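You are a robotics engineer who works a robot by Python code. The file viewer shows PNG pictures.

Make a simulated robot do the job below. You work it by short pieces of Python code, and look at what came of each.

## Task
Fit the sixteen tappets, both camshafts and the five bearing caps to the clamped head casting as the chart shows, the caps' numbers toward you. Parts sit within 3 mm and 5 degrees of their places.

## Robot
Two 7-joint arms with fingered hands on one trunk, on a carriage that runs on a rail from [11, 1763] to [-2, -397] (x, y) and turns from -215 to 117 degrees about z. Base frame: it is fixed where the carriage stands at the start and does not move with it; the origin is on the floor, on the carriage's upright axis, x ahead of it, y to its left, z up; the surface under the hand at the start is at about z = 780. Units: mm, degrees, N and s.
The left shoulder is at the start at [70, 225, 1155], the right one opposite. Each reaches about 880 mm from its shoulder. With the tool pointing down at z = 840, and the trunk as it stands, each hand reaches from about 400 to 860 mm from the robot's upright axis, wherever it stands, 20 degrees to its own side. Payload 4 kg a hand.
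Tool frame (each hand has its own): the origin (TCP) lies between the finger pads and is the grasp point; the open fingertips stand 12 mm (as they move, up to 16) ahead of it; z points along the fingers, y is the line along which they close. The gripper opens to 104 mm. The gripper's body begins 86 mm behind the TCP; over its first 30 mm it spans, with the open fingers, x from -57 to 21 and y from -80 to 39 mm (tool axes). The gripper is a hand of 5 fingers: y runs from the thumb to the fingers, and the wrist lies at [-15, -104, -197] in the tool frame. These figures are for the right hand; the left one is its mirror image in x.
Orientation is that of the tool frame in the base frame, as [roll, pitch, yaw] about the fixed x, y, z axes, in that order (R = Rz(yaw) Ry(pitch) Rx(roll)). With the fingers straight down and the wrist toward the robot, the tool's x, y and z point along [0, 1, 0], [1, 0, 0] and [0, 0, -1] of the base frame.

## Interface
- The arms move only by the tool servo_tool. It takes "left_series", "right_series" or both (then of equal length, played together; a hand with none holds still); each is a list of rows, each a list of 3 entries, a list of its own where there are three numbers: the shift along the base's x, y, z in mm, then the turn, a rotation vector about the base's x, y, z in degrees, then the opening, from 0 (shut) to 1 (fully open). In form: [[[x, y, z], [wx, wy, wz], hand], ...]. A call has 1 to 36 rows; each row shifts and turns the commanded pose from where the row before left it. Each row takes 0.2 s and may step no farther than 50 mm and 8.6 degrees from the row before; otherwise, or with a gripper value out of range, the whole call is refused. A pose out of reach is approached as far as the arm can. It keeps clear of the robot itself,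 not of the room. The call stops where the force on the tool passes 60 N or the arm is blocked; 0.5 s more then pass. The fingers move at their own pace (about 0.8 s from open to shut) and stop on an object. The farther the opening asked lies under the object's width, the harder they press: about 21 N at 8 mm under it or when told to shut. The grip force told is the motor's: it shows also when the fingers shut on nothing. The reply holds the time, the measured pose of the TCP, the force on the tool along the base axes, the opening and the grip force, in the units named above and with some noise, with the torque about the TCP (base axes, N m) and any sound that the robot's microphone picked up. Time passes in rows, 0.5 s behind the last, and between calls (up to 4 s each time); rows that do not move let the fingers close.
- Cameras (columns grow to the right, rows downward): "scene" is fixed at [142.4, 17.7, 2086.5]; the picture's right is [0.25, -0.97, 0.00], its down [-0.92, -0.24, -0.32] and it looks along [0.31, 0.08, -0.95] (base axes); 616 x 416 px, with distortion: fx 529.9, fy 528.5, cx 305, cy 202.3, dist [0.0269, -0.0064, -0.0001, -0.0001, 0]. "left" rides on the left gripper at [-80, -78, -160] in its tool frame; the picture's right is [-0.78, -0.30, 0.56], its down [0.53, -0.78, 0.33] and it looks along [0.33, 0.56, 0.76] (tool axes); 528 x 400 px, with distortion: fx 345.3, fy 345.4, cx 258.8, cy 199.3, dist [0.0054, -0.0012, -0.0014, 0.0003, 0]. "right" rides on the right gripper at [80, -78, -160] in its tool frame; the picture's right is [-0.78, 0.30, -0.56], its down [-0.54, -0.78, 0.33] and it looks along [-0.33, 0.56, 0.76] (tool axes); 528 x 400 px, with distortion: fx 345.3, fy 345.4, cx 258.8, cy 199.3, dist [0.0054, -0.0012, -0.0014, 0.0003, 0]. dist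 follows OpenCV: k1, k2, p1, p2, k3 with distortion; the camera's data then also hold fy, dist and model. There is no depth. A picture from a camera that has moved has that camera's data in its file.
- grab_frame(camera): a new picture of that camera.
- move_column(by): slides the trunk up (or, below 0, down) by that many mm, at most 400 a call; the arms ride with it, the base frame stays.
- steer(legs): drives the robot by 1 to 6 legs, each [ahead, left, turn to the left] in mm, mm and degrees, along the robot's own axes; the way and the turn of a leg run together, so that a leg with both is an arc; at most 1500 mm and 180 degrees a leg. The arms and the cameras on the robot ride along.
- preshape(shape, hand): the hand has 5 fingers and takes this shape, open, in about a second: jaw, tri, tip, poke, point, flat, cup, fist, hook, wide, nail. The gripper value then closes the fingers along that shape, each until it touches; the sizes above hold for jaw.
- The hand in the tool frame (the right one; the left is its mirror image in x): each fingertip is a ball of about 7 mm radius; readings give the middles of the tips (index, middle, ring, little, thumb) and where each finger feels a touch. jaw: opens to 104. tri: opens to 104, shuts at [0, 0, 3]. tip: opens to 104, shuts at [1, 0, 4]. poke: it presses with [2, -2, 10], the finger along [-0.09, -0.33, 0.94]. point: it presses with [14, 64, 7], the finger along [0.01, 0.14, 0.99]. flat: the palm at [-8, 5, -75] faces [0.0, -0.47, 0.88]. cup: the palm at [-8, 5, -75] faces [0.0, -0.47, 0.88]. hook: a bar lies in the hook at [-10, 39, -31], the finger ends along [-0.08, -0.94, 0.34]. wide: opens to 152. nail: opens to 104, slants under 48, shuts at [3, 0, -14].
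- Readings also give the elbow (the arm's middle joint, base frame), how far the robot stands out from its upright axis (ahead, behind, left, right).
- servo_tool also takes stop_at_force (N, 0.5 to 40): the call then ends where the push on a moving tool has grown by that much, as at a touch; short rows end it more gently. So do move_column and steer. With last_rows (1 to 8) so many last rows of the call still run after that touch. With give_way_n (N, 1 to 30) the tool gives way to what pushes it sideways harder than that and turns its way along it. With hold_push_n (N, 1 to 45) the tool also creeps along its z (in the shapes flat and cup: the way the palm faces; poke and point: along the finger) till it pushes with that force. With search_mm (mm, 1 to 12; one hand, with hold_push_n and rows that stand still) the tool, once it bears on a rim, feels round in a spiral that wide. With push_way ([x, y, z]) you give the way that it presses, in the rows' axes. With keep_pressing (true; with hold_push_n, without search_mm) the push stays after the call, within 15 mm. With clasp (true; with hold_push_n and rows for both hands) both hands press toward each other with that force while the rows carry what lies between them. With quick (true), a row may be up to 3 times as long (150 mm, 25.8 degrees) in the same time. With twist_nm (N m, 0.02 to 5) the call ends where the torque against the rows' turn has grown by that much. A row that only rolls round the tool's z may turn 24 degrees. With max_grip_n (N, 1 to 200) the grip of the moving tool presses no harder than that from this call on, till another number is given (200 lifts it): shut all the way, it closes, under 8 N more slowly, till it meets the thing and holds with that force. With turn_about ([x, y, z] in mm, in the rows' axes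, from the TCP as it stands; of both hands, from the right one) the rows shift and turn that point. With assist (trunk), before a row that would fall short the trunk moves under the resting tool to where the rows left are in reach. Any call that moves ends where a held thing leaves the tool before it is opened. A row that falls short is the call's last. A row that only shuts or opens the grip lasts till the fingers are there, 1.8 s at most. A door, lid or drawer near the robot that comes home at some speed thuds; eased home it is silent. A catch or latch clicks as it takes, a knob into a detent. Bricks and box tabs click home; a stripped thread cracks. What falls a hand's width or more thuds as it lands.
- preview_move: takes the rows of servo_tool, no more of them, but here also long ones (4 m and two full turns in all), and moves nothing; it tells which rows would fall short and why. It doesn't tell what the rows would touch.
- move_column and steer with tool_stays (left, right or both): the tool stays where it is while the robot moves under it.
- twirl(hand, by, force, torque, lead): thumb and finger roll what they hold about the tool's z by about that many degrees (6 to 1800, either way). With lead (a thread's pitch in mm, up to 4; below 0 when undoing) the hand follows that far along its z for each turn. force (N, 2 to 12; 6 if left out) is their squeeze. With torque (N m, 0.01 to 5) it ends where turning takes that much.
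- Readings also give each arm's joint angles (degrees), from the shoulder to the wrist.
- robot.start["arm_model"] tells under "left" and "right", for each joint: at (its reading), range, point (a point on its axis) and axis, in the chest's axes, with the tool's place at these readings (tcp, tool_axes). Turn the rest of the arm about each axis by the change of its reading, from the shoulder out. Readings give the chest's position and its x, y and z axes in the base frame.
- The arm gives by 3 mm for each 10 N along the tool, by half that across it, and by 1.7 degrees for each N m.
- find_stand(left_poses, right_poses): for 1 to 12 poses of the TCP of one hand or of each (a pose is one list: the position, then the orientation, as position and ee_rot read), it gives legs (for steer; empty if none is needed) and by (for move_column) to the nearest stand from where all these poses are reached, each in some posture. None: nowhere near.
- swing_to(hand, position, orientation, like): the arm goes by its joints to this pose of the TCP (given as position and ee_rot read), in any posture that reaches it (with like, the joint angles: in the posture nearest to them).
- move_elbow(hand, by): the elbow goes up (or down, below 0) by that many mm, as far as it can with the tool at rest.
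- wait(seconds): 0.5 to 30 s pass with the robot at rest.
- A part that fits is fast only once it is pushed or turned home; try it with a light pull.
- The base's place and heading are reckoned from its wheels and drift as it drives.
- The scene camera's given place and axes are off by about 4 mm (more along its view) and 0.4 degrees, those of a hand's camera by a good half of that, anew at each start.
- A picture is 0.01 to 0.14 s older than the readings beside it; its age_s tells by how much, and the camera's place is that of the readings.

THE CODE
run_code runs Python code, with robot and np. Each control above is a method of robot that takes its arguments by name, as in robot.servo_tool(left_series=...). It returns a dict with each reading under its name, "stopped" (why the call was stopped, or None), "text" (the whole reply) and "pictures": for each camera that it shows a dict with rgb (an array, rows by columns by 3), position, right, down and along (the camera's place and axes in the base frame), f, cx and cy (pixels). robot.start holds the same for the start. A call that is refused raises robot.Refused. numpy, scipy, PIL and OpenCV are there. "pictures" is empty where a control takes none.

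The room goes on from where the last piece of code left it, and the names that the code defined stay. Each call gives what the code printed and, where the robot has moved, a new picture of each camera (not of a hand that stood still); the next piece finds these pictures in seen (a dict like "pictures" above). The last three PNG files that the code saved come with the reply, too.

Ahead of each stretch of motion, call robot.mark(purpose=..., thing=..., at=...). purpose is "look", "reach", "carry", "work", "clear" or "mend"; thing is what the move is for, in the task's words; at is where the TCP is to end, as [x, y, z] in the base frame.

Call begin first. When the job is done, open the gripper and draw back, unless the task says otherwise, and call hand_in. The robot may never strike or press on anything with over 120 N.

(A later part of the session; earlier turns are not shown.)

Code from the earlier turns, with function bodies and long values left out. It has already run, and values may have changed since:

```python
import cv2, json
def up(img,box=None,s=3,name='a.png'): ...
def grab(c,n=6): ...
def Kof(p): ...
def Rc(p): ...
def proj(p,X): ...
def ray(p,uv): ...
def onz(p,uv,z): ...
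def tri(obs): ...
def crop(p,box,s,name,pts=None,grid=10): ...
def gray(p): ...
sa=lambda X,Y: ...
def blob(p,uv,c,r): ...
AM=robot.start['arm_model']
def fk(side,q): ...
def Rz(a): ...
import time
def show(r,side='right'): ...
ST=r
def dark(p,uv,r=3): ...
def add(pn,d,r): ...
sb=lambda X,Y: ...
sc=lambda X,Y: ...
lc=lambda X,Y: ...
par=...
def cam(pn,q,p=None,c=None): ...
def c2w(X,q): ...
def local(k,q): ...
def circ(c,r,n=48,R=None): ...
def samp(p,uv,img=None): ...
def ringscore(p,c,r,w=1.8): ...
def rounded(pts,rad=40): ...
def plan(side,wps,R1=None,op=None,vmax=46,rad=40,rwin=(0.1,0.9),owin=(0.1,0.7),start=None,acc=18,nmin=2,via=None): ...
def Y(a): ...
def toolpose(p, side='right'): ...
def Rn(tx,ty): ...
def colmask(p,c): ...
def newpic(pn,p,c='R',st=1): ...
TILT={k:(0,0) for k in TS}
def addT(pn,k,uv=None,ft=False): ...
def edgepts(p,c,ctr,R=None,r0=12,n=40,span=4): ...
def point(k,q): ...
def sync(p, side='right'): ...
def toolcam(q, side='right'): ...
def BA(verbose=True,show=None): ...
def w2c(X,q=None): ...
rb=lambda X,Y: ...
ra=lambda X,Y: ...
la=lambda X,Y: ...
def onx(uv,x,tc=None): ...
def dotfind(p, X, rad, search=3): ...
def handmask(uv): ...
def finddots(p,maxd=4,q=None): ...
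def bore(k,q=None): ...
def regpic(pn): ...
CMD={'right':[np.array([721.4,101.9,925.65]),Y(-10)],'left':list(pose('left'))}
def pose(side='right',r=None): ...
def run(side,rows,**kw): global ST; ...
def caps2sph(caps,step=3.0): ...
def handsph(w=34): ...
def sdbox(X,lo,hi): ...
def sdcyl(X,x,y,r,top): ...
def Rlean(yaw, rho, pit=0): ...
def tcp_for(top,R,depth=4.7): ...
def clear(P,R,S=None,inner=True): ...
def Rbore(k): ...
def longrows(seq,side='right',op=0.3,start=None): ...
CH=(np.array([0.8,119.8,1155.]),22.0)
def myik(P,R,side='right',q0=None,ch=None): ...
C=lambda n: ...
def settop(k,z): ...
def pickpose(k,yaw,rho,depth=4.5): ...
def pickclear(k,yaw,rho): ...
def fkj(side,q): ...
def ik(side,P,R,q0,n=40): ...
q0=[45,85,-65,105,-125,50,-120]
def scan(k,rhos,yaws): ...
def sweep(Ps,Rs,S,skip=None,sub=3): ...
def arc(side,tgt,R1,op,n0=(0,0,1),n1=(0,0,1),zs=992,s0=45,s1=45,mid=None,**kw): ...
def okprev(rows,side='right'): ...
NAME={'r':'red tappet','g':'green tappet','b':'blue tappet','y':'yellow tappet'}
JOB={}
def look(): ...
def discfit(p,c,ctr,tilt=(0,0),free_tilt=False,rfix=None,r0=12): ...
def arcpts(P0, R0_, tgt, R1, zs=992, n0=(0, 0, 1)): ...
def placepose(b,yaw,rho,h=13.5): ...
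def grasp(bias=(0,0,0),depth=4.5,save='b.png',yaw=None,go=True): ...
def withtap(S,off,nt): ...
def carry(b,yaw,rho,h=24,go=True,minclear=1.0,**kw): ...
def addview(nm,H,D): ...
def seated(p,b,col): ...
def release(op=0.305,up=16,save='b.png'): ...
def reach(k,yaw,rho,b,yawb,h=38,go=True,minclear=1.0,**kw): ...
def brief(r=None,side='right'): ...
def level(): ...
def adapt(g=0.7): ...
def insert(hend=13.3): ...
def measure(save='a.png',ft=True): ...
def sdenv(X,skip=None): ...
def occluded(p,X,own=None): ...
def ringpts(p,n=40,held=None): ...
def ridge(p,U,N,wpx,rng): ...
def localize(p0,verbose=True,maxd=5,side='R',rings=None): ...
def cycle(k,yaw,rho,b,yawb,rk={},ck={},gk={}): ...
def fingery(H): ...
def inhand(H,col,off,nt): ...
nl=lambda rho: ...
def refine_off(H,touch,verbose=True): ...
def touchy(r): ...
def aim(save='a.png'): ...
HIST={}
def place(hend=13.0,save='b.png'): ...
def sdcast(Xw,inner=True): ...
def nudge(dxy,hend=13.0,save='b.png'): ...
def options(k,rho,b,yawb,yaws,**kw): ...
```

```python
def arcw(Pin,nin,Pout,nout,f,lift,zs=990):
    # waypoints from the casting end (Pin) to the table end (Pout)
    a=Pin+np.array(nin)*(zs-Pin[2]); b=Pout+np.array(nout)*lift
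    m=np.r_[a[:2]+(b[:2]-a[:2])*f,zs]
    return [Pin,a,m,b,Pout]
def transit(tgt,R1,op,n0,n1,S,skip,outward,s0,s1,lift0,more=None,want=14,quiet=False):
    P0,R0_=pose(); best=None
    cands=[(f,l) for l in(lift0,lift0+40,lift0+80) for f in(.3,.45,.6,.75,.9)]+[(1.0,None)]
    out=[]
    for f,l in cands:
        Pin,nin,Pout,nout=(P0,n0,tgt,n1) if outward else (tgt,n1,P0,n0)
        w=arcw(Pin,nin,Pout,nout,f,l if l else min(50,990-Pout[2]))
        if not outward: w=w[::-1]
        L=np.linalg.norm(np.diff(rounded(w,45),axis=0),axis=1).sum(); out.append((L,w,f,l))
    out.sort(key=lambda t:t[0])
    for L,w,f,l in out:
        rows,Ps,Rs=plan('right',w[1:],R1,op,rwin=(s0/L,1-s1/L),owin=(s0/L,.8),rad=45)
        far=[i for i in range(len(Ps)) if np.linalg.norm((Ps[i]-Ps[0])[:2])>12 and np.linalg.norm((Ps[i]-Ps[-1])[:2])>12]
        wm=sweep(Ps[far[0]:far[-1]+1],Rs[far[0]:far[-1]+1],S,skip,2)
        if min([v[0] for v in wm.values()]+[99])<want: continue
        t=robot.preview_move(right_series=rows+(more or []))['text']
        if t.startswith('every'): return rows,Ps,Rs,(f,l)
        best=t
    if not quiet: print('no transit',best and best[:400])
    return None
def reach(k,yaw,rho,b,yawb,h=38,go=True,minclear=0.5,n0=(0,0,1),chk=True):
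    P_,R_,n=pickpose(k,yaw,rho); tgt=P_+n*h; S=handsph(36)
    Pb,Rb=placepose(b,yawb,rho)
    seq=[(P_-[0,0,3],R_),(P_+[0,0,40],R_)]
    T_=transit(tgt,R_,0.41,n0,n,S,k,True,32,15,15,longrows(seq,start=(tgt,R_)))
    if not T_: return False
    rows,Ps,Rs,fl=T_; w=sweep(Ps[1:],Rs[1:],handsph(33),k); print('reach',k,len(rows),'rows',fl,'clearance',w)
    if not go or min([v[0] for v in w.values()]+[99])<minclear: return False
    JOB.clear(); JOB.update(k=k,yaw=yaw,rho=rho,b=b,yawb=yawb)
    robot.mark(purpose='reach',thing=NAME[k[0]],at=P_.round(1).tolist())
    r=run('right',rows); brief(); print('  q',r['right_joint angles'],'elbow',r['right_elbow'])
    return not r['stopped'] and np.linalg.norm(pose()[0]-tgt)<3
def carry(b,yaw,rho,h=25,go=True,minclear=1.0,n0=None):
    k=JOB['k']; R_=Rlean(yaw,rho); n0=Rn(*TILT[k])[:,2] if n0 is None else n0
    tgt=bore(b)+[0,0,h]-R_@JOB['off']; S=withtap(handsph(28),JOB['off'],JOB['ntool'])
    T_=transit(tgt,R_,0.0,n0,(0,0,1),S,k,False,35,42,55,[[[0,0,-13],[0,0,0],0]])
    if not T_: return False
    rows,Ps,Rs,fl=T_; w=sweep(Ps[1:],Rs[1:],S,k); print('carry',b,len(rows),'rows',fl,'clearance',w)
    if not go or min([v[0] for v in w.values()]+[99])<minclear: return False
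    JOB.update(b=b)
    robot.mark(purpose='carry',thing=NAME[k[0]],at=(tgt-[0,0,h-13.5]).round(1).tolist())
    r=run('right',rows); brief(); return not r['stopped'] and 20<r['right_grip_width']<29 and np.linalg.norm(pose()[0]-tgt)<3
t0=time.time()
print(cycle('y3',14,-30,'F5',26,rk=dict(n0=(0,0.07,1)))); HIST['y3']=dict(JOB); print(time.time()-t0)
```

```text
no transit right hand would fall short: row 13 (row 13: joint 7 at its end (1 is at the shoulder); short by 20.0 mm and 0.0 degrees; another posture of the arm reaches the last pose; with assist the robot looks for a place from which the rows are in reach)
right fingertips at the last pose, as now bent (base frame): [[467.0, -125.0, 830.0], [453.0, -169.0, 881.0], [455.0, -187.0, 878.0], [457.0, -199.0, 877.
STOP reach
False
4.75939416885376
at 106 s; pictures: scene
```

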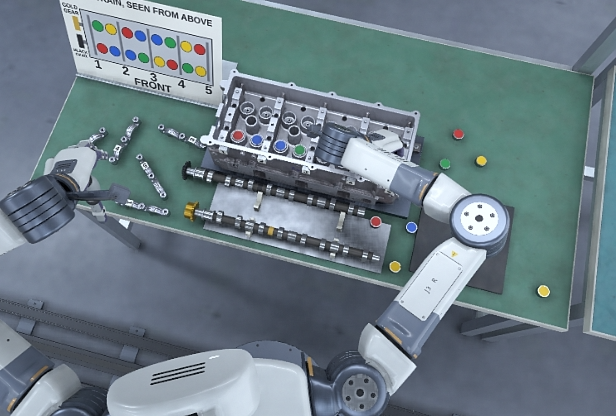

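```python
def manifold(P,R,side='right',ch=None,N=60,seed=0):
    ch=ch or CH; rg=np.array(AM[side]['range']); rs=np.random.RandomState(seed); out=[]
    Pl=Rz(-ch[1])@(np.array(P)-ch[0]); Rl=Rz(-ch[1])@R
    for i in range(N):
        q=rg[:,0]+rs.rand(7)*(rg[:,1]-rg[:,0])
        for it in range(60):
            p,r,pts,J=fkj(side,q); e=np.r_[Pl-p,cv2.Rodrigues(Rl@r.T)[0].ravel()*300]
            dq=J.T@np.linalg.solve(J@J.T+.05*np.eye(6),e); dq*=min(1,20/(np.abs(dq).max()+1e-9)); q=np.clip(q+dq,rg[:,0],rg[:,1])
            if np.linalg.norm(e)<.3: out.append((q,Rz(ch[1])@pts[3]+ch[0])); break
    return sorted(out,key=lambda t:(np.sign(t[0][5]),np.sign(t[0][2]),t[1][2]))
for k,yaw in(('y3',10),('g4',10)):
    P_,R_,n=pickpose(k,yaw,-30); print(k)
    for q,e in manifold(P_,R_,N=80): print('  ',q.round(0),e.round(0))
```

```text
y3
   [ 134.  147. -139.  123.   76.  -55.    5.] [  47. -316.  952.]
   [ 134.  147. -139.  123.   76.  -55.    5.] [  47. -316.  952.]
   [ 134.  147. -139.  123.   76.  -55.    5.] [  47. -316.  952.]
   [  68.  110. -117.  123.  126.   -1.  -16.] [ 183. -400. 1185.]
   [  67.  110. -116.  123.  163.   -0.  -53.] [ 185. -400. 1186.]
   [  66.  110. -116.  123. -164.   -0.  -86.] [ 186. -400. 1187.]
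   [  66.  110. -116.  123. -164.   -0.  -86.] [ 186. -400. 1187.]
   [  66.  110. -115.  123. -150.   -1. -100.] [ 186. -400. 1187.]
   [  64.  109. -114.  123. -114.   -1. -135.] [ 189. -399. 1190.]
   [  63.  109. -114.  123. -113.   -1. -137.] [ 191. -399. 1191.]
   [  28.  107.  -87.  123.  -89.  -13. -155.] [ 239. -383. 1228.]
   [   7.  109.  -71.  123.  -87.  -20. -154.] [ 269. -369. 1246.]
   [ -22.  115.  -51.  123.  -83.  -33. -152.] [ 324. -332. 1269.]
   [  -2.   -2.   64.  123.   50. -108.  -21.] [150. -68. 814.]
   [  -3.   -2.   64.  123.   51. -106.  -20.] [145. -74. 815.]
   [   2.   -4.   67.  123.   47. -111.  -24.] [165. -52. 815.]
   [   2.   -4.   67.  123.   47. -111.  -24.] [166. -51. 815.]
   [  -6.   -0.   61.  123.   53. -104.  -17.] [132. -89. 816.]
   [   7.   -6.   71.  123.   43. -115.  -28.] [187. -31. 818.]
   [   7.   -6.   71.  123.   42. -115.  -28.] [190. -29. 819.]
   [   7.   -6.   71.  123.   42. -115.  -28.] [190. -29. 819.]
   [   7.   -6.   71.  123.   42. -115.  -28.] [190. -29. 819.]
   [-11.   3.  58. 123.  57. -98. -14.] [ 110. -117.  821.]
   [-15.   6.  55. 123.  60. -94. -11.] [  96. -138.  827.]
   [-17.   7.  54. 123.  61. -92. -10.] [  90. -149.  831.]
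   [-23.  12.  50. 123.  65. -85.  -6.] [  71. -184.  847.]
   [-25.  13.  50. 123.  66. -83.  -5.] [  67. -194.  852.]
   [-41.  27.  42. 123.  74. -63.   3.] [  45. -286.  920.]
   [-45.  31.  41. 123.  76. -57.   4.] [  46. -308.  943.]
   [  77.    4.  123.  123.  -42. -115. -112.] [ 467.   24. 1066.]
   [  77.    4.  123.  123.  -42. -115. -112.] [ 467.   24. 1066.]
   [  87.   11.  129.  123.  -52. -105. -122.] [ 486.  -16. 1126.]
   [  89.   13.  131.  123.  -54. -103. -124.] [ 488.  -25. 1137.]
   [ 170.   69.  121.  123.  -85.  -27. -153.] [ 298. -351. 1259.]
   [  72.  111. -120.  123.  -79.    2. -172.] [ 176. -401. 1178.]
   [  69.  110. -117.  123.  -63.    1.  172.] [ 182. -400. 1183.]
   [  69.  110. -117.  123.  -63.    1.  172.] [ 182. -400. 1183.]
   [  68.  110. -117.  123.  -53.    1.  163.] [ 183. -400. 1185.]
   [  68.  110. -117.  123.  -52.    1.  161.] [ 183. -400. 1185.]
   [  67.  110. -117.  123.  -45.    1.  154.] [ 184. -400. 1185.]
   [  67.  110. -116.  123.  -22.    1.  132.] [ 185. -400. 1186.]
   [  67.  110. -116.  123.  -15.    1.  125.] [ 185. -400. 1186.]
   [  67.  110. -116.  123.  -16.    1.  126.] [ 185. -400. 1186.]
   [  66.  110. -116.  123.    6.    0.  103.] [ 186. -400. 1187.]
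   [  66.  110. -115.  123.   24.    1.   86.] [ 186. -400. 1187.]
   [ 22. 107. -83. 123.  92.  15.  25.] [ 246. -380. 1233.]
   [-42. 124. -42. 123. 101.  47.  32.] [ 380. -282. 1278.]
   [   7.   -6.   71.  123. -138.  115.  152.] [190. -29. 818.]
   [ -57.   43.   39.  123. -100.   41. -171.] [  62. -359. 1012.]
   [ -66.   51.   40.  123.  -97.   31. -169.] [  83. -382. 1057.]
   [ 77.   4. 123. 123. 138. 115.  68.] [ 467.   23. 1066.]
   [ 77.   4. 123. 123. 138. 115.  68.] [ 467.   23. 1066.]
   [ 77.   4. 123. 123. 138. 115.  68.] [ 467.   23. 1066.]
   [ 77.   4. 123. 123. 138. 115.  68.] [ 467.   23. 1066.]
   [ 81.   7. 126. 123. 134. 111.  63.] [ 477.    9. 1091.]
   [ 82.   7. 126. 123. 133. 110.  63.] [ 479.    5. 1096.]
   [ 89.  13. 131. 123. 126. 103.  56.] [ 488.  -26. 1138.]
   [ 90.  14. 131. 123. 126. 102.  56.] [ 489.  -29. 1141.]
   [ 96.  19. 134. 123. 121.  95.  51.] [ 490.  -59. 1173.]
   [114.  36. 140. 123. 110.  73.  40.] [ 461. -164. 1248.]
   [170.  69. 121. 123.  95.  27.  27.] [ 298. -351. 1259.]
   [122.  43. 141. 123. 107.  63.  37.] [ 437. -209. 1267.]
   [124.  45. 141. 123. 106.  61.  36.] [ 430. -220. 1270.]
g4
   [ 119.  147. -131.  120.   93.  -49.   -9.] [   4. -335. 1011.]
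   [ 119.  147. -131.  120.   93.  -49.   -9.] [   4. -335. 1011.]
   [  72.  121. -123.  120.  164.  -12.  -62.] [ 117. -399. 1193.]
   [  63.  118. -118.  120. -164.  -12.  -91.] [ 143. -398. 1213.]
   [  62.  118. -118.  120. -164.  -12.  -91.] [ 143. -398. 1213.]
   [  49.  115. -111.  120. -136.  -15. -117.] [ 173. -393. 1233.]
   [  21.  113.  -92.  120. -111.  -26. -136.] [ 232. -375. 1262.]
   [  14.  113.  -88.  120. -108.  -28. -138.] [ 244. -370. 1266.]
   [  12.  113.  -86.  120. -107.  -29. -139.] [ 249. -368. 1267.]
   [ -19.  116.  -66.  120.  -96.  -43. -144.] [ 315. -333. 1279.]
   [  -2.    0.   77.  120.   55. -115.  -28.] [150. -86. 815.]
   [  -2.    0.   77.  120.   55. -115.  -28.] [150. -86. 815.]
   [  -2.    0.   77.  120.   55. -115.  -28.] [150. -86. 815.]
   [  -2.    0.   77.  120.   55. -115.  -28.] [150. -86. 815.]
   [  -2.    0.   77.  120.   55. -115.  -28.] [150. -86. 815.]
   [  -2.    0.   77.  120.   55. -115.  -28.] [150. -86. 815.]
   [  -4.    1.   76.  120.   56. -114.  -26.] [142. -92. 816.]
   [  -9.    2.   73.  120.   60. -109.  -24.] [ 120. -109.  819.]
   [-19.   6.  67. 120.  67. -99. -18.] [  77. -150.  834.]
   [-23.   8.  64. 120.  70. -94. -16.] [  60. -169.  844.]
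   [-30.  12.  60. 120.  74. -86. -14.] [  36. -201.  865.]
   [-32.  12.  59. 120.  75. -85. -13.] [  32. -207.  870.]
   [-34.  14.  58. 120.  76. -82. -13.] [  26. -217.  878.]
   [-37.  16.  57. 120.  78. -78. -12.] [  18. -233.  891.]
   [-61.  33.  49. 120.  92. -49.  -9.] [   4. -333. 1008.]
   [  78.   20.  126.  120.  -55. -115. -126.] [ 482.  -68. 1080.]
   [  78.   20.  126.  120.  -55. -115. -126.] [ 482.  -68. 1080.]
   [  85.   24.  128.  120.  -61. -108. -131.] [ 487.  -94. 1116.]
   [  87.   26.  129.  120.  -62. -106. -132.] [ 487. -100. 1125.]
   [ 168.   65.  109.  120.  -98.  -40. -143.] [ 298. -344. 1278.]
   [ 119.  147. -131.  120.  -87.   49.  171.] [   4. -335. 1011.]
   [ 106.  138. -132.  120.  -78.   35.  168.] [  25. -369. 1073.]
   [  81.  124. -127.  120.  -41.   15.  140.] [  94. -398. 1172.]
   [  77.  123. -126.  120.  -31.   13.  132.] [ 104. -399. 1181.]
   [  74.  121. -124.  120.  -21.   12.  122.] [ 113. -399. 1190.]
   [  73.  121. -123.  120.  -17.   12.  119.] [ 117. -399. 1193.]
   [  64.  118. -119.  120.   13.   12.   92.] [ 140. -398. 1211.]
   [  62.  118. -118.  120.   18.   12.   87.] [ 144. -398. 1214.]
   [  57.  117. -115.  120.   30.   13.   76.] [ 155. -396. 1222.]
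   [ 23. 113. -94. 120.  68.  25.  45.] [ 227. -377. 1260.]
   [-48. 125. -52. 120.  93.  61.  36.] [ 390. -275. 1269.]
   [  7. 113. -83. 120.  75.  32.  40.] [ 260. -364. 1270.]
   [  -2.    0.   77.  120. -125.  115.  153.] [150. -87. 815.]
   [-66.  36.  48. 120. -84.  44. 170.] [  10. -349. 1035.]
   [ 78.  20. 126. 120. 125. 115.  54.] [ 482.  -69. 1080.]
   [ 78.  20. 126. 120. 125. 115.  54.] [ 482.  -69. 1080.]
   [ 78.  20. 126. 120. 125. 115.  54.] [ 482.  -69. 1080.]
   [ 78.  20. 126. 120. 125. 115.  54.] [ 482.  -69. 1080.]
   [ 78.  20. 126. 120. 125. 115.  54.] [ 482.  -69. 1080.]
   [ 78.  20. 126. 120. 125. 115.  54.] [ 482.  -69. 1080.]
   [ 80.  21. 126. 120. 124. 114.  53.] [ 484.  -73. 1087.]
   [ 82.  22. 127. 120. 121. 111.  51.] [ 486.  -82. 1101.]
   [ 83.  23. 128. 120. 120. 110.  50.] [ 486.  -88. 1108.]
   [ 85.  25. 128. 120. 119. 108.  49.] [ 487.  -94. 1117.]
   [118.  47. 131. 120.  99.  73.  37.] [ 433. -229. 1246.]
   [132.  55. 128. 120.  94.  61.  36.] [ 391. -275. 1268.]
   [133.  55. 127. 120.  93.  60.  36.] [ 388. -277. 1269.]
   [170.  65. 108. 120.  81.  39.  37.] [ 294. -346. 1277.]
at 106 s; pictures: none, as the robot has not moved
```

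```python
for k,b in(('y3','B7'),('g4','B1')):
    for rho in(-10,-16):
        for yaw in(5,15,25,35):
            P_,R_,n=pickpose(k,yaw,rho); q,e,mg=myik(P_,R_,q0=q0); c=pickclear(k,yaw,rho)
            tgt=P_+n*38; T_=transit(tgt,R_,0.41,(0,.07,1),n,handsph(36),k,True,32,15,15,[[[0,0,-10],[0,0,0],.41]]*4+[[[0,0,20],[0,0,0],.41]]*3,quiet=True)
            print(k,rho,yaw,q.round(0),round(e),{a:round(v,1) for a,v in c.items() if v<8},T_ and T_[3])
```

```text
y3 -10 5 [  77.  109. -121.  136. -164.   34.  -94.] 2 {'table': 4.1} (0.45, 15)
y3 -10 15 [  68.  109. -113.  133. -158.   24. -106.] 0 {'table': 4.1} (0.45, 15)
y3 -10 25 [  56.  108. -102.  129. -146.   15. -121.] 0 {'table': 4.1} (0.45, 15)
y3 -10 35 [  29.  107.  -79.  126. -132.    5. -138.] 0 {'mat': 7.1, 'table': 4.1} (0.45, 15)
y3 -16 5 [  82.  112. -125.  133. -159.   26.  -98.] 0 {'table': 4.1} (0.45, 15)
y3 -16 15 [  69.  110. -114.  129. -149.   16. -111.] 0 {'table': 4.1} (0.45, 15)
y3 -16 25 [  45.  107.  -93.  126. -133.    6. -129.] 0 {'table': 4.1} (0.45, 15)
y3 -16 35 [  -1.  111.  -57.  122. -121.   -9. -141.] 0 {'mat': 7.3, 'table': 4.1} (0.45, 15)
g4 -10 5 [  81.  125. -126.  135. -153.   24. -116.] 0 {'mat': 2.8, 'table': 4.2} (0.3, 15)
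g4 -10 15 [  70.  121. -118.  131. -146.   14. -126.] 0 {'mat': 3.3, 'table': 4.2} (0.3, 15)
g4 -10 25 [  53.  117. -106.  128. -138.    3. -135.] 0 {'mat': 4.6, 'table': 4.2} (0.3, 15)
g4 -10 35 [  26.  115.  -88.  125. -132.   -9. -143.] 0 {'mat': 6.4, 'table': 4.2} (0.3, 15)
g4 -16 5 [  77.  125. -124.  131. -146.   15. -119.] 0 {'mat': 2.7, 'table': 4.3} (0.3, 15)
g4 -16 15 [  61.  119. -114.  128. -138.    4. -128.] 0 {'mat': 3.2, 'table': 4.3} (0.3, 15)
g4 -16 25 [  34.  115.  -95.  124. -130.   -9. -136.] 0 {'mat': 4.3, 'table': 4.3} (0.3, 15)
g4 -16 35 [   2.  116.  -72.  120. -125.  -22. -142.] 0 {'mat': 6.1, 'table': 4.3} (0.3, 15)
at 106 s; pictures: scene
```

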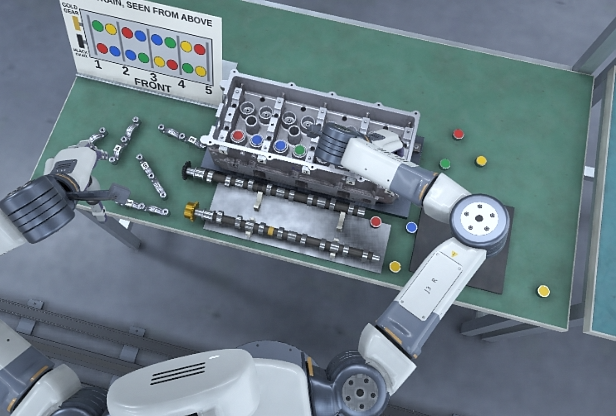

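```python
def bestyaw(b,rho):
    res=[]
    for yaw in range(-30,31,2):
        P_,R_=placepose(b,yaw,rho,12.5); c=clear(P_,R_); res.append((min(c.values()),yaw,min(c,key=c.get)))
    return max(res)
print(bestyaw('B7',-10),bestyaw('B1',-10),bestyaw('B6',-10),bestyaw('B6',-14),bestyaw('B3',-15),bestyaw('B2',0),bestyaw('B8',0),bestyaw('F5',-30),bestyaw('F7',-30))
print(cycle('y3',10,-10,'B7',-14,rk=dict(n0=(0,0.07,1)))); HIST['y3']=dict(JOB)
```

```text
(6.5, -14, 'back') (6.5, -14, 'back') (4.0, -2, 'tube') (3.0, 2, 'ped') (6.3, -16, 'tube') (4.9, 12, 'ped') (4.4, 8, 'back') (1.6, 26, 'ped') (1.6, 26, 'ped')
reach y3 10 rows (0.45, 15) clearance {'cast': (8.6, 0)}
stop None | t 107.9 P [446.0, -130.9, 832.9] [179.9, -10.4, 98.9] F [-0.3, -0.3, 0.7] w 39.7 g 0.1
  q [99.6, 120.6, -126.7, 138.3, -136.0, 41.1, -129.3] elbow [115.8, -403.0, 1112.2]
meas y3 c [ 444.1 -129.5  796.8] vs prior [-0.4  0.6 -0.1] r 11.84 tilt [ 0.3 -1. ] sd 0.04 57 | actual-cmd [ 0.3 -0.4 -0.3]
stop None | t 110.6 P [445.0, -130.2, 794.3] [-180.0, -10.3, 98.9] F [-0.3, -0.2, -0.7] w 21.0 g 9.6
   * right_touch [[0.2, 12.5, 3.9], None, None, None, [1.3, -15.4, 3.3]]
held True off [ 1.05 -2.05 -1.18] r 11.98 tilt [ 0.3 -1.5] n 60 moved [-1.  -0.  -0.5] tips [0.0, 15.4, 4.1] [-0.2, -21.9, 3.6]
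carry B7 13 rows (0.6, 55) clearance {'cast': (7.2, 11)}
stop None | t 113.6 P [721.4, -7.4, 927.0] [-179.9, -10.8, 75.3] F [0.1, -0.3, -0.6] w 20.9 g 10.6
   * right_touch [[-0.4, 11.7, 3.9], None, None, None, [1.1, -15.5, 3.0]]
loc [ 0.55  0.98  0.73 -0.05  0.03  0.01] ['vB6', 'P4', 'P5', 'h3', 'B3', 'B4'] ring pts 0  rms 1.24
  depth est [ 0.  -0.9 -0.1] -> -0.34
aim B7 err [ 1.91 -0.41 24.19] off [ 0.83 -1.49 -0.91] r 12.11 tilt [ 1.  -0.8] n 60 | actual-cmd [ 1.2 -0.3 -0.5]
  resync [-0.2  0.5 -0.6]
insert: stopped in row 4 (right  [719.8, -5.2, 916.9] [0.5, -0.3, 0.2] 21.3
  in: top vs bore [-0.08  0.51 14.08] tilt [ 0.6 -1.2] r 12.05 dots 6
stop None | t 116.8 P [720.1, -5.3, 933.4] [-180.0, -10.8, 75.3] F [0.2, -0.4, -0.8] w 31.6 g 0.1
  seated? B7 top vs bore [-0.4   1.41  4.3 ] tilt [ 1.7 -2.4] r 11.97 n 47
True
at 117 s; pictures: scene, right, c.png, b.png
```

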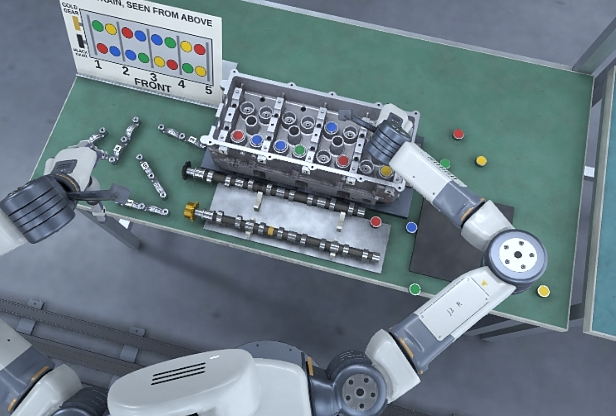

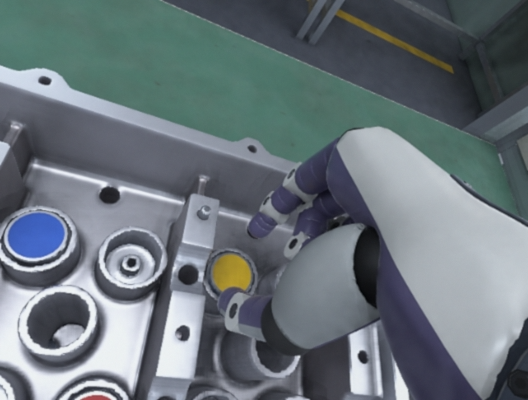

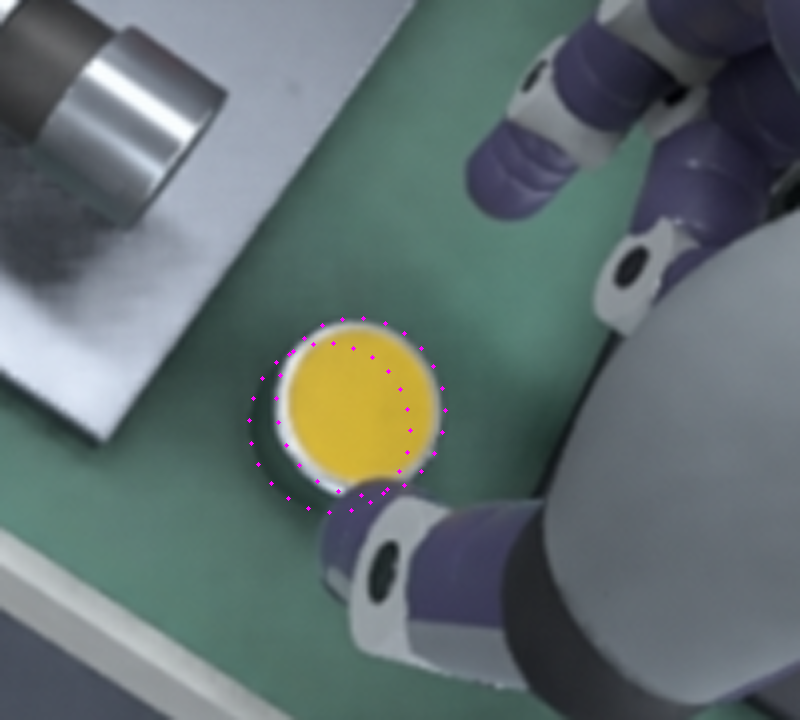

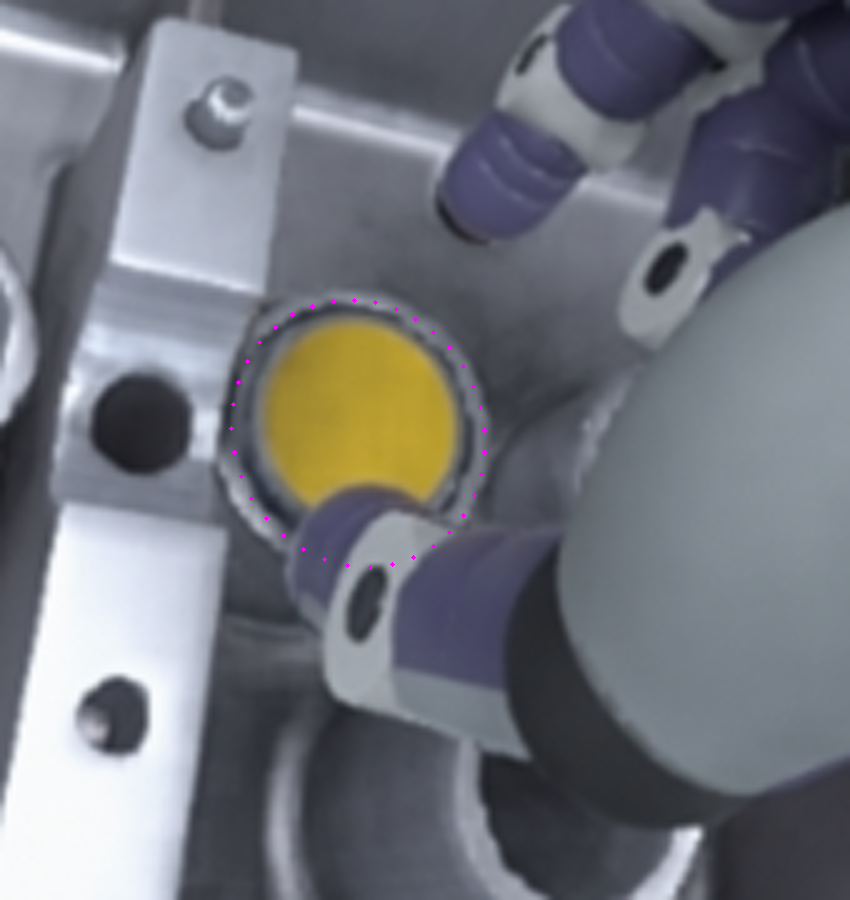

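```python
_loc=localize
def localize(p0,verbose=True,maxd=5,side='R',rings=True): return _loc(p0,verbose,maxd,side,rings)
p,Pt,Rt,D=localize(JOB['Z']); seated(p,'B7','y'); seated(p,'B5','b')
reach('g4',12,-10,'B1',-14) and measure('a.png')
```

```text
loc [-0.26  0.09  0.25 -0.14  0.21 -0.06] ['vB6', 'P4', 'P5', 'h3', 'B3', 'B4'] ring pts 122 ['B5', 'B6', 'B7', 'F6', 't2', 't3'] rms 0.69
  seated? B7 top vs bore [-0.32  1.46  4.3 ] tilt [ 1.6 -2.2] r 11.99 n 47
  seated? B5 top vs bore [ 0.36 -0.05  4.3 ] tilt [-0.3  0.6] r 12.17 n 60
reach g4 13 rows (0.45, 15) clearance {}
stop None | t 119.9 P [402.9, -188.8, 833.0] [-179.8, -10.8, 101.1] F [-0.8, 0.8, -0.5] w 42.2 g 0.0
  q [85.5, 132.4, -117.2, 136.5, -116.5, 29.3, -154.1] elbow [48.8, -388.1, 1157.3]
meas g4 c [ 402.1 -186.4  796.8] vs prior [-0.1  0.9 -0.1] r 11.75 tilt [ 0.2 -0.5] sd 0.03 60 | actual-cmd [-0.1 -0.9  0.1]
at 120 s; pictures: scene, right, a.png
```

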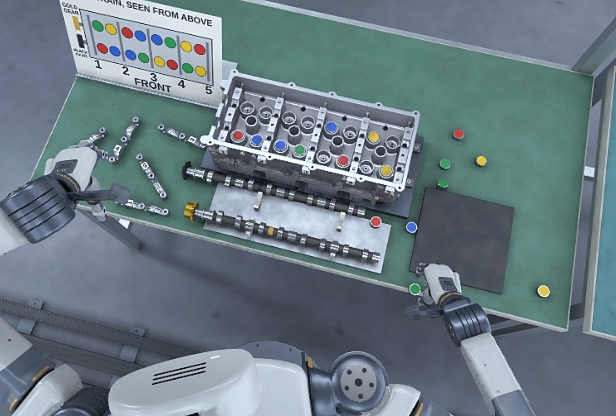

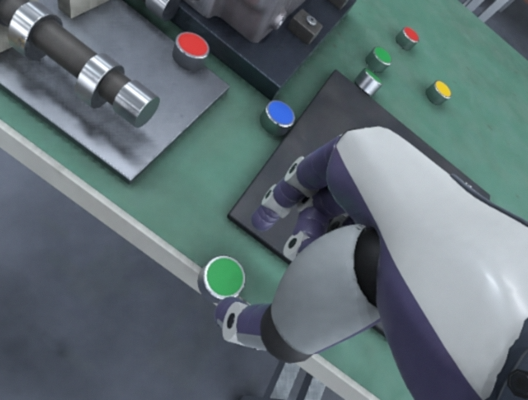

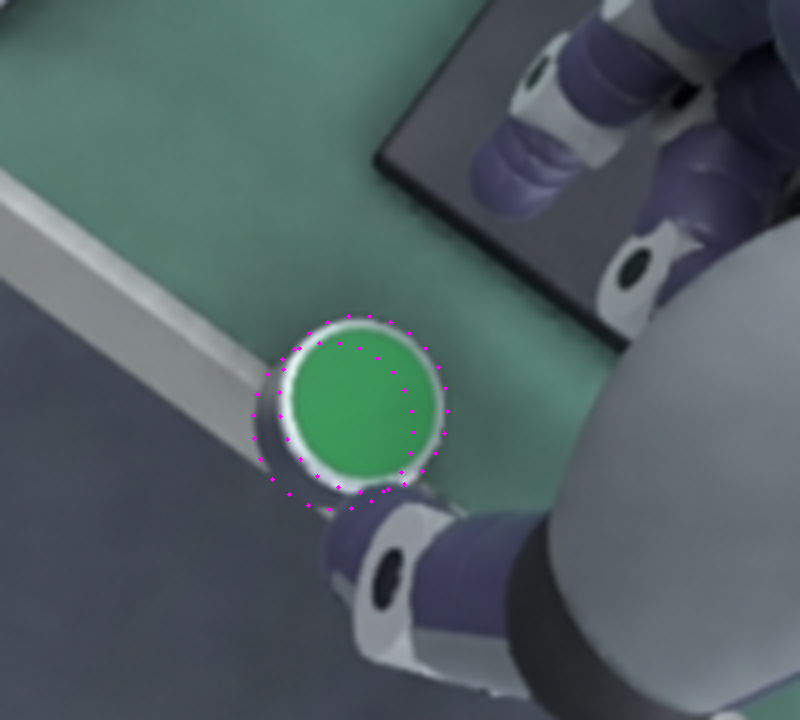

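```python
if grasp(bias=np.array([2.3,0.4,0]),save='c.png') and level()<3 and carry('B1',-14,-10):
    aim('a.png'); print(place()); HIST['g4']=dict(JOB)
```

```text
stop None | t 122.8 P [405.5, -186.7, 794.5] [-179.8, -10.8, 101.1] F [0.4, -0.7, 0.3] w 23.1 g 9.6
   * right_touch [[1.1, 13.4, 4.2], None, None, None, [0.3, -15.0, 3.3]]
held True off [ 0.35 -0.55 -1.06] r 11.93 tilt [0.3 0.6] n 60 moved [ 3.3 -0.3 -0.2] tips [1.0, 16.8, 3.6] [0.4, -20.0, 2.8]
carry B1 18 rows (0.45, 55) clearance {'cast': (6.3, 16)}
stop None | t 127.0 P [720.6, 315.6, 928.7] [179.8, -10.8, 75.4] F [-0.9, 0.1, -0.4] w 23.0 g 10.0
   * right_touch [[0.5, 13.0, 4.1], None, None, None, [0.3, -15.1, 2.9]]
loc [-0.7  -0.21  0.47  0.01 -0.01  0.09] ['P1', 'P2', 'B1'] ring pts 24 ['B1', 't0'] rms 0.44
  depth est [0.  1.  1.1] -> 0.59
aim B1 err [-0.15 -0.28 25.42] off [ 0.5  -0.49 -1.57] r 11.9 tilt [ 0.9 -0.5] n 60 | actual-cmd [-0.3 -0.5 -0.1]
insert: free [721.0, 315.8, 917.6] [0.1, -0.3, 1.8] 22.0
  in: top vs bore [-0.28  0.46 14.78] tilt [-0.1 -1.6] r 11.75 dots 3
stop None | t 129.8 P [720.9, 315.5, 932.4] [179.8, -10.8, 75.4] F [0.8, 0.7, -1.0] w 32.0 g 0.2
  seated? B1 top vs bore [-0.2 -0.4  4.3] tilt [ 1.8 -1.6] r 11.77 n 49
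True
at 130 s; pictures: scene, right, c.png, a.png, b.png
```

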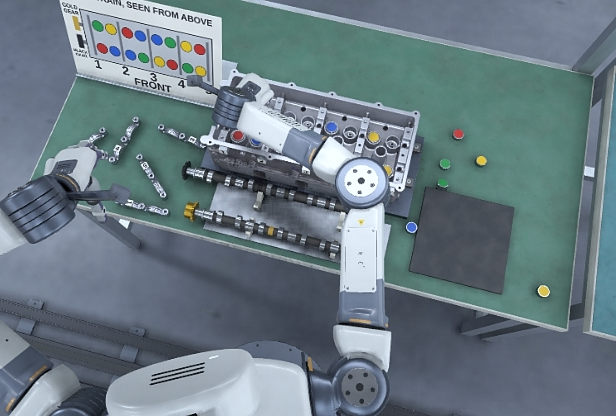

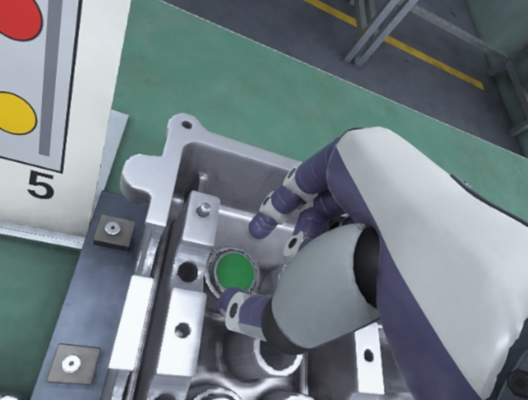

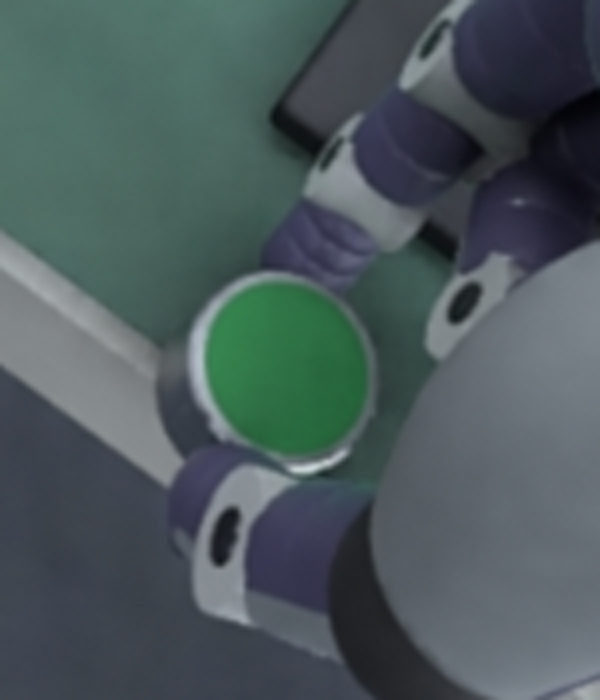

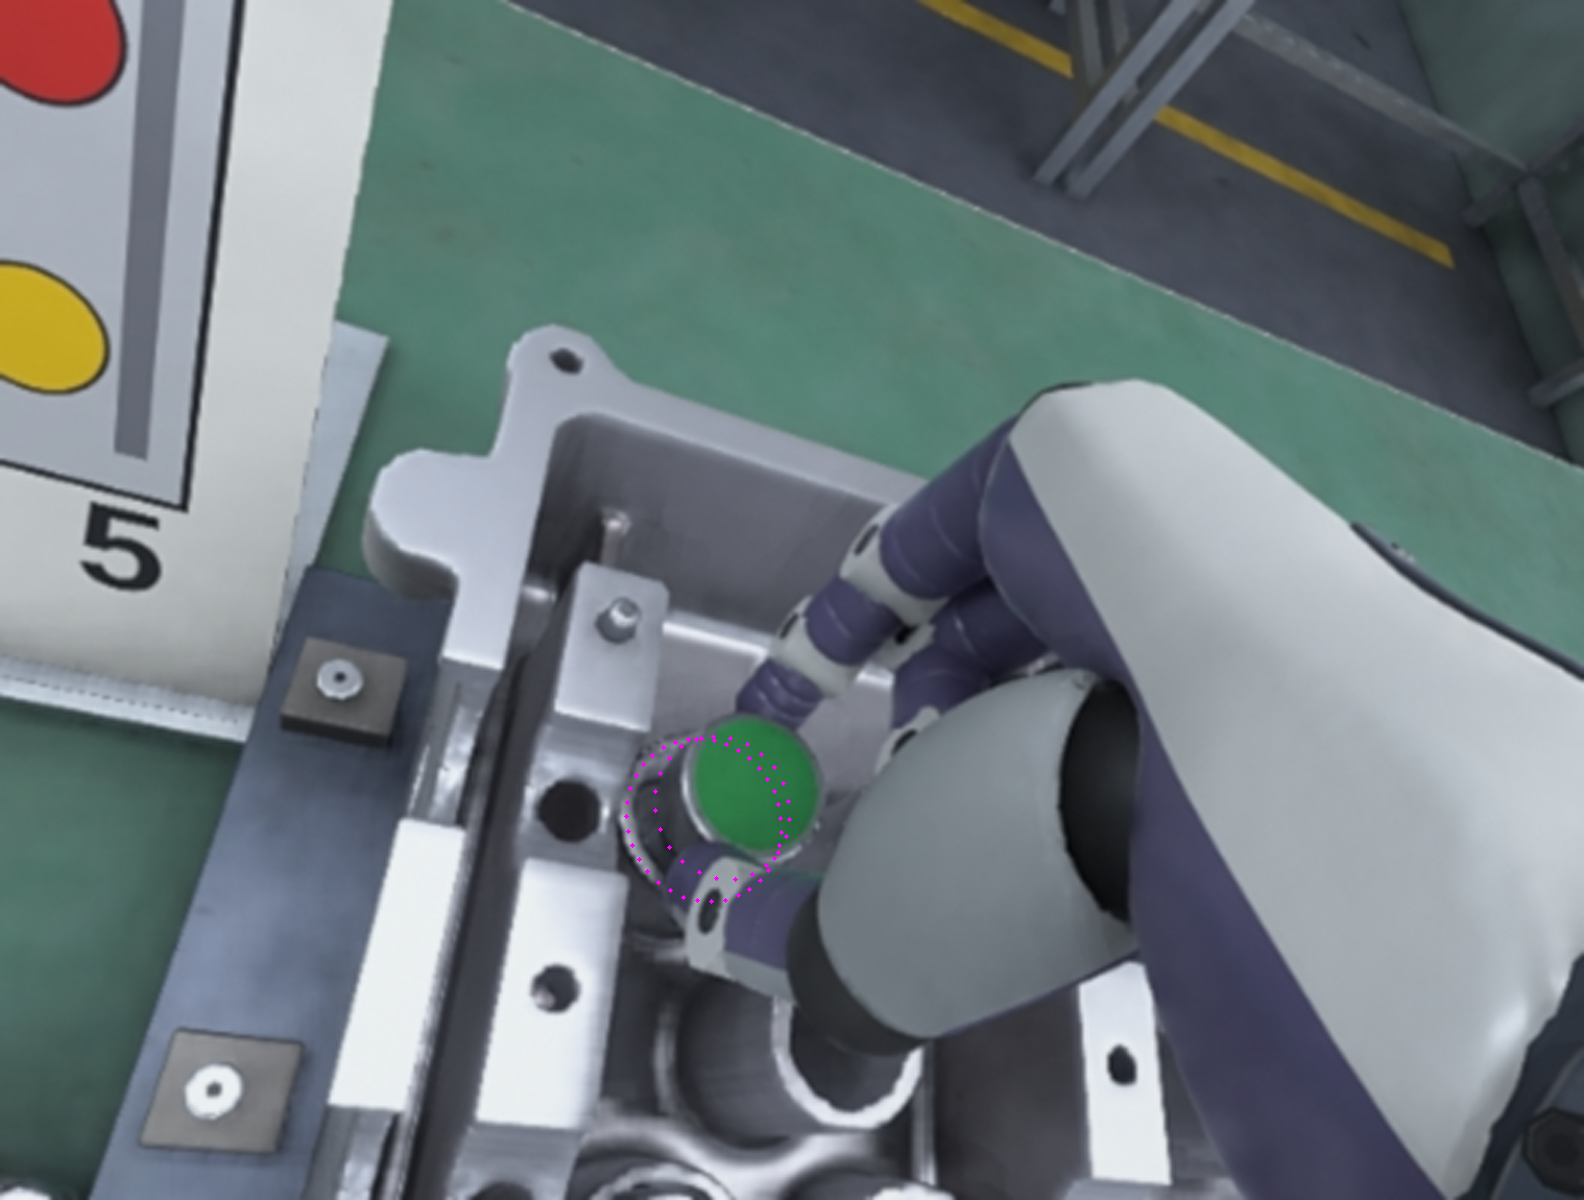

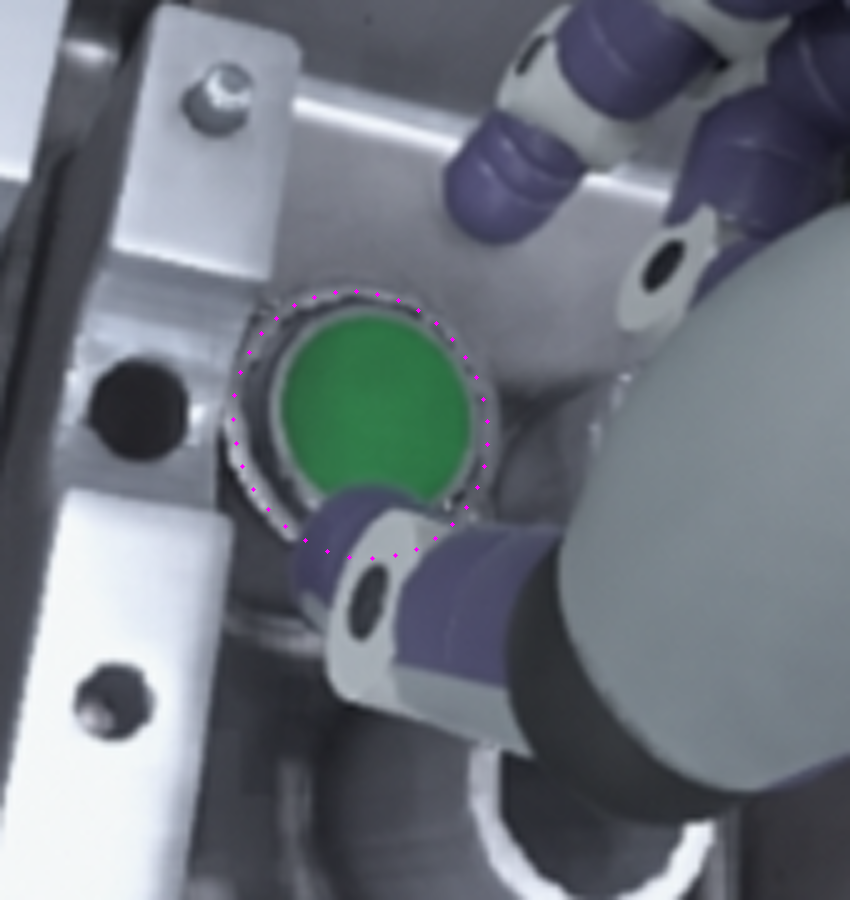

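```python
addview('A3',JOB['A'],dict(JOB['D']))
print(cycle('y4',-22,-30,'F5',26)); HIST['y4']=dict(JOB)
```

```text
reach y4 23 rows (0.45, 15) clearance {}
stop None | t 136.5 P [475.4, -490.0, 832.8] [-179.8, -30.6, 67.6] F [0.0, -0.2, -0.2] w 41.9 g 0.1
  q [16.1, 109.5, -99.9, 74.3, -119.9, -46.9, -86.3] elbow [246.8, -378.5, 1244.8]
meas y4 c [ 473.5 -487.2  796.7] vs prior [-1.2  0.7 -0.2] r 11.78 tilt [-0.5 -0.4] sd 0.04 44 | actual-cmd [ 0.9 -0.4 -0.6]
stop None | t 139.4 P [473.4, -489.5, 796.8] [-179.9, -30.5, 67.5] F [0.0, -0.7, -0.3] w 23.3 g 9.8
   * right_touch [[1.6, 12.7, 4.0], None, None, None, [-0.5, -15.1, 3.7]]
held True off [ 1.72 -0.94  0.32] r 11.82 tilt [0.4 0.4] n 60 moved [-0.2 -0.4  0.8] tips [1.0, 17.0, 4.0] [0.8, -19.4, 3.2]
carry F5 18 rows (0.3, 55) clearance {'cast': (3.0, 16)}
stop None | t 143.5 P [643.2, 102.2, 930.2] [-179.8, -30.6, 115.4] F [-0.6, -0.7, -0.3] w 21.8 g 9.3
   * right_touch [[1.3, 13.1, 4.3], None, None, None, [-0.1, -13.6, 2.5]]
loc [ 0.72 -1.17  1.24  0.02 -0.    0.05] ['vB3', 'vB4', 'P1', 'P2', 'P3', 'h2', 'B2', 'B3', 'F2', 'F3'] ring pts 160 ['B3', 'B4', 'F3', 'F4', 'F6', 'F7', 't1'] rms 0.66
  depth est [ 0.  -2.  -1.5] -> -1.01
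aim F5 err [ 1.72  0.7  25.92] off [ 1.36 -0.05  1.18] r 11.83 tilt [0.6 0.9] n 60 | actual-cmd [1.1 0.1 1.8]
insert: free [641.0, 101.5, 917.7] [0.0, -1.8, 1.6] 22.0
  in: top vs bore [-0.17 -0.14 12.68] tilt [ 1.  -0.3] r 11.76 dots 18
stop None | t 146.3 P [641.6, 101.7, 934.2] [-179.9, -30.6, 115.3] F [0.8, -0.4, 0.5] w 31.6 g 0.1
  seated? F5 top vs bore [ 0.69 -0.05  4.3 ] tilt [ 1.1 -0.3] r 11.61 n 50
True
at 146 s; pictures: scene, right, c.png, b.png
```

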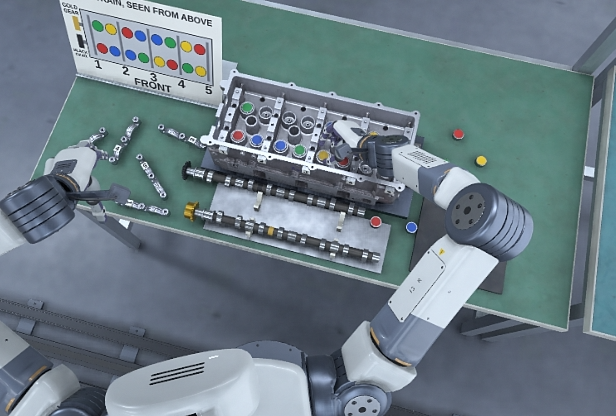

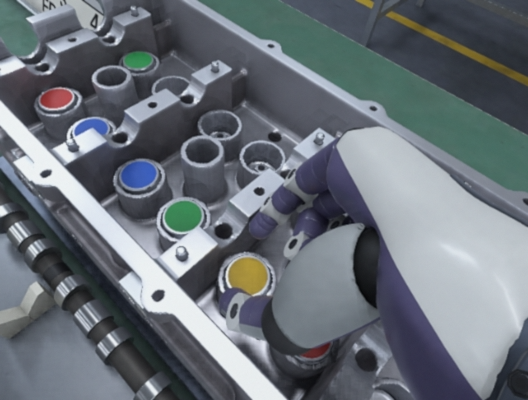

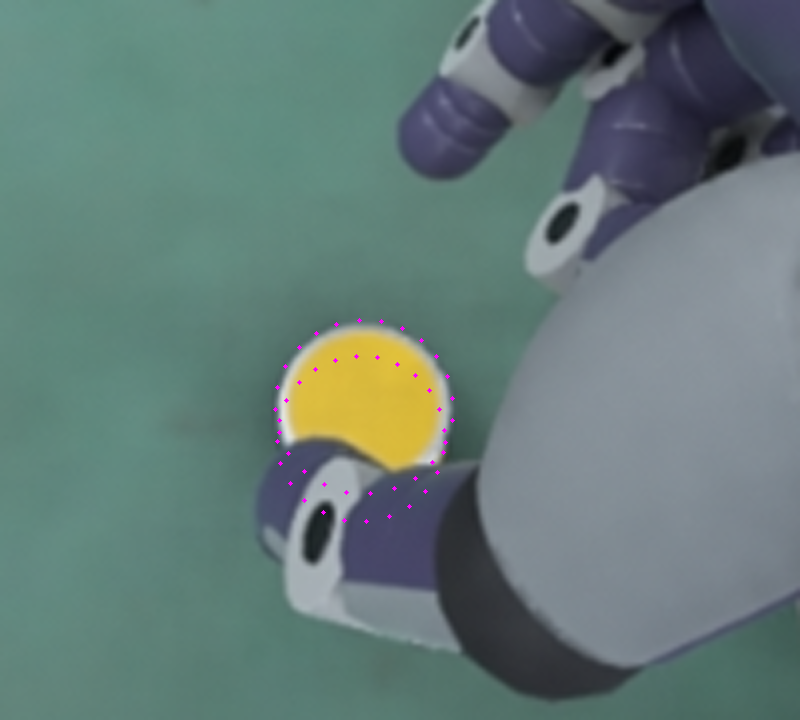

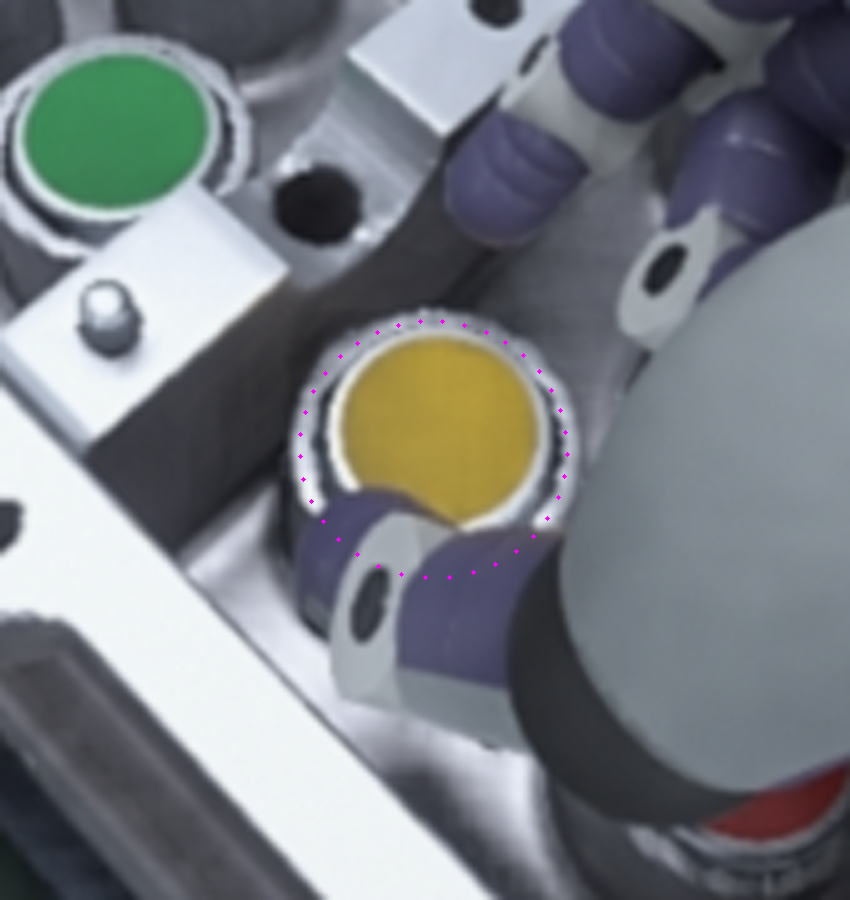

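```python
addview('A4',JOB['A'],dict(JOB['D']))
print(ST['right_joint angles'],ST['right_elbow'])
TILT['g2']=(0,21.0)
for yaw in(-45,-55,-65): print(yaw,{a:round(v,1) for a,v in pickclear('g2',yaw,-30).items() if v<15})
P_,R_,n=pickpose('g2',-55,-30); Pb,Rb=placepose('F7',26,-30)
print(okprev(longrows(arcpts(*pose(),P_,R_)+arcpts(P_,R_,Pb,Rb))))
reach('g2',-55,-30,'F7',26,go=False)
```

```text
[-46.3, 139.9, 9.0, 101.3, -132.0, -12.1, -69.8] [417.9, -187.9, 1318.8]
-45 {'mat': 7.2, 'table': 1.1}
-55 {'mat': 5.9, 'table': 2.4}
-65 {'mat': 5.0, 'table': 3.9}
PREVIEW right hand would fall short: row 3, 4, 5, 6, 7 (row 3: joint 2, 5 at its end (1 is at the shoulder); short by 10.0 mm and 3.0 degrees; another posture of the arm reaches the last pose; with assist the robot looks for a place from which the rows are in reach)
right 
False
no transit right hand would fall short: row 9, 11, 12 (row 9: joint 2, 5 at its end (1 is at the shoulder); short by 41.0 mm and 8.0 degrees; another posture of the arm reaches the last pose; with assist the robot looks for a place from which the rows are in reach)
right fingertips at the last pose, as now bent (base frame): [[700.0, -225.0, 830.0], [674.0, -222.0, 883.0], [658.0, -229.0, 888.0], [648.0, -23
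at 146 s; pictures: scene
```

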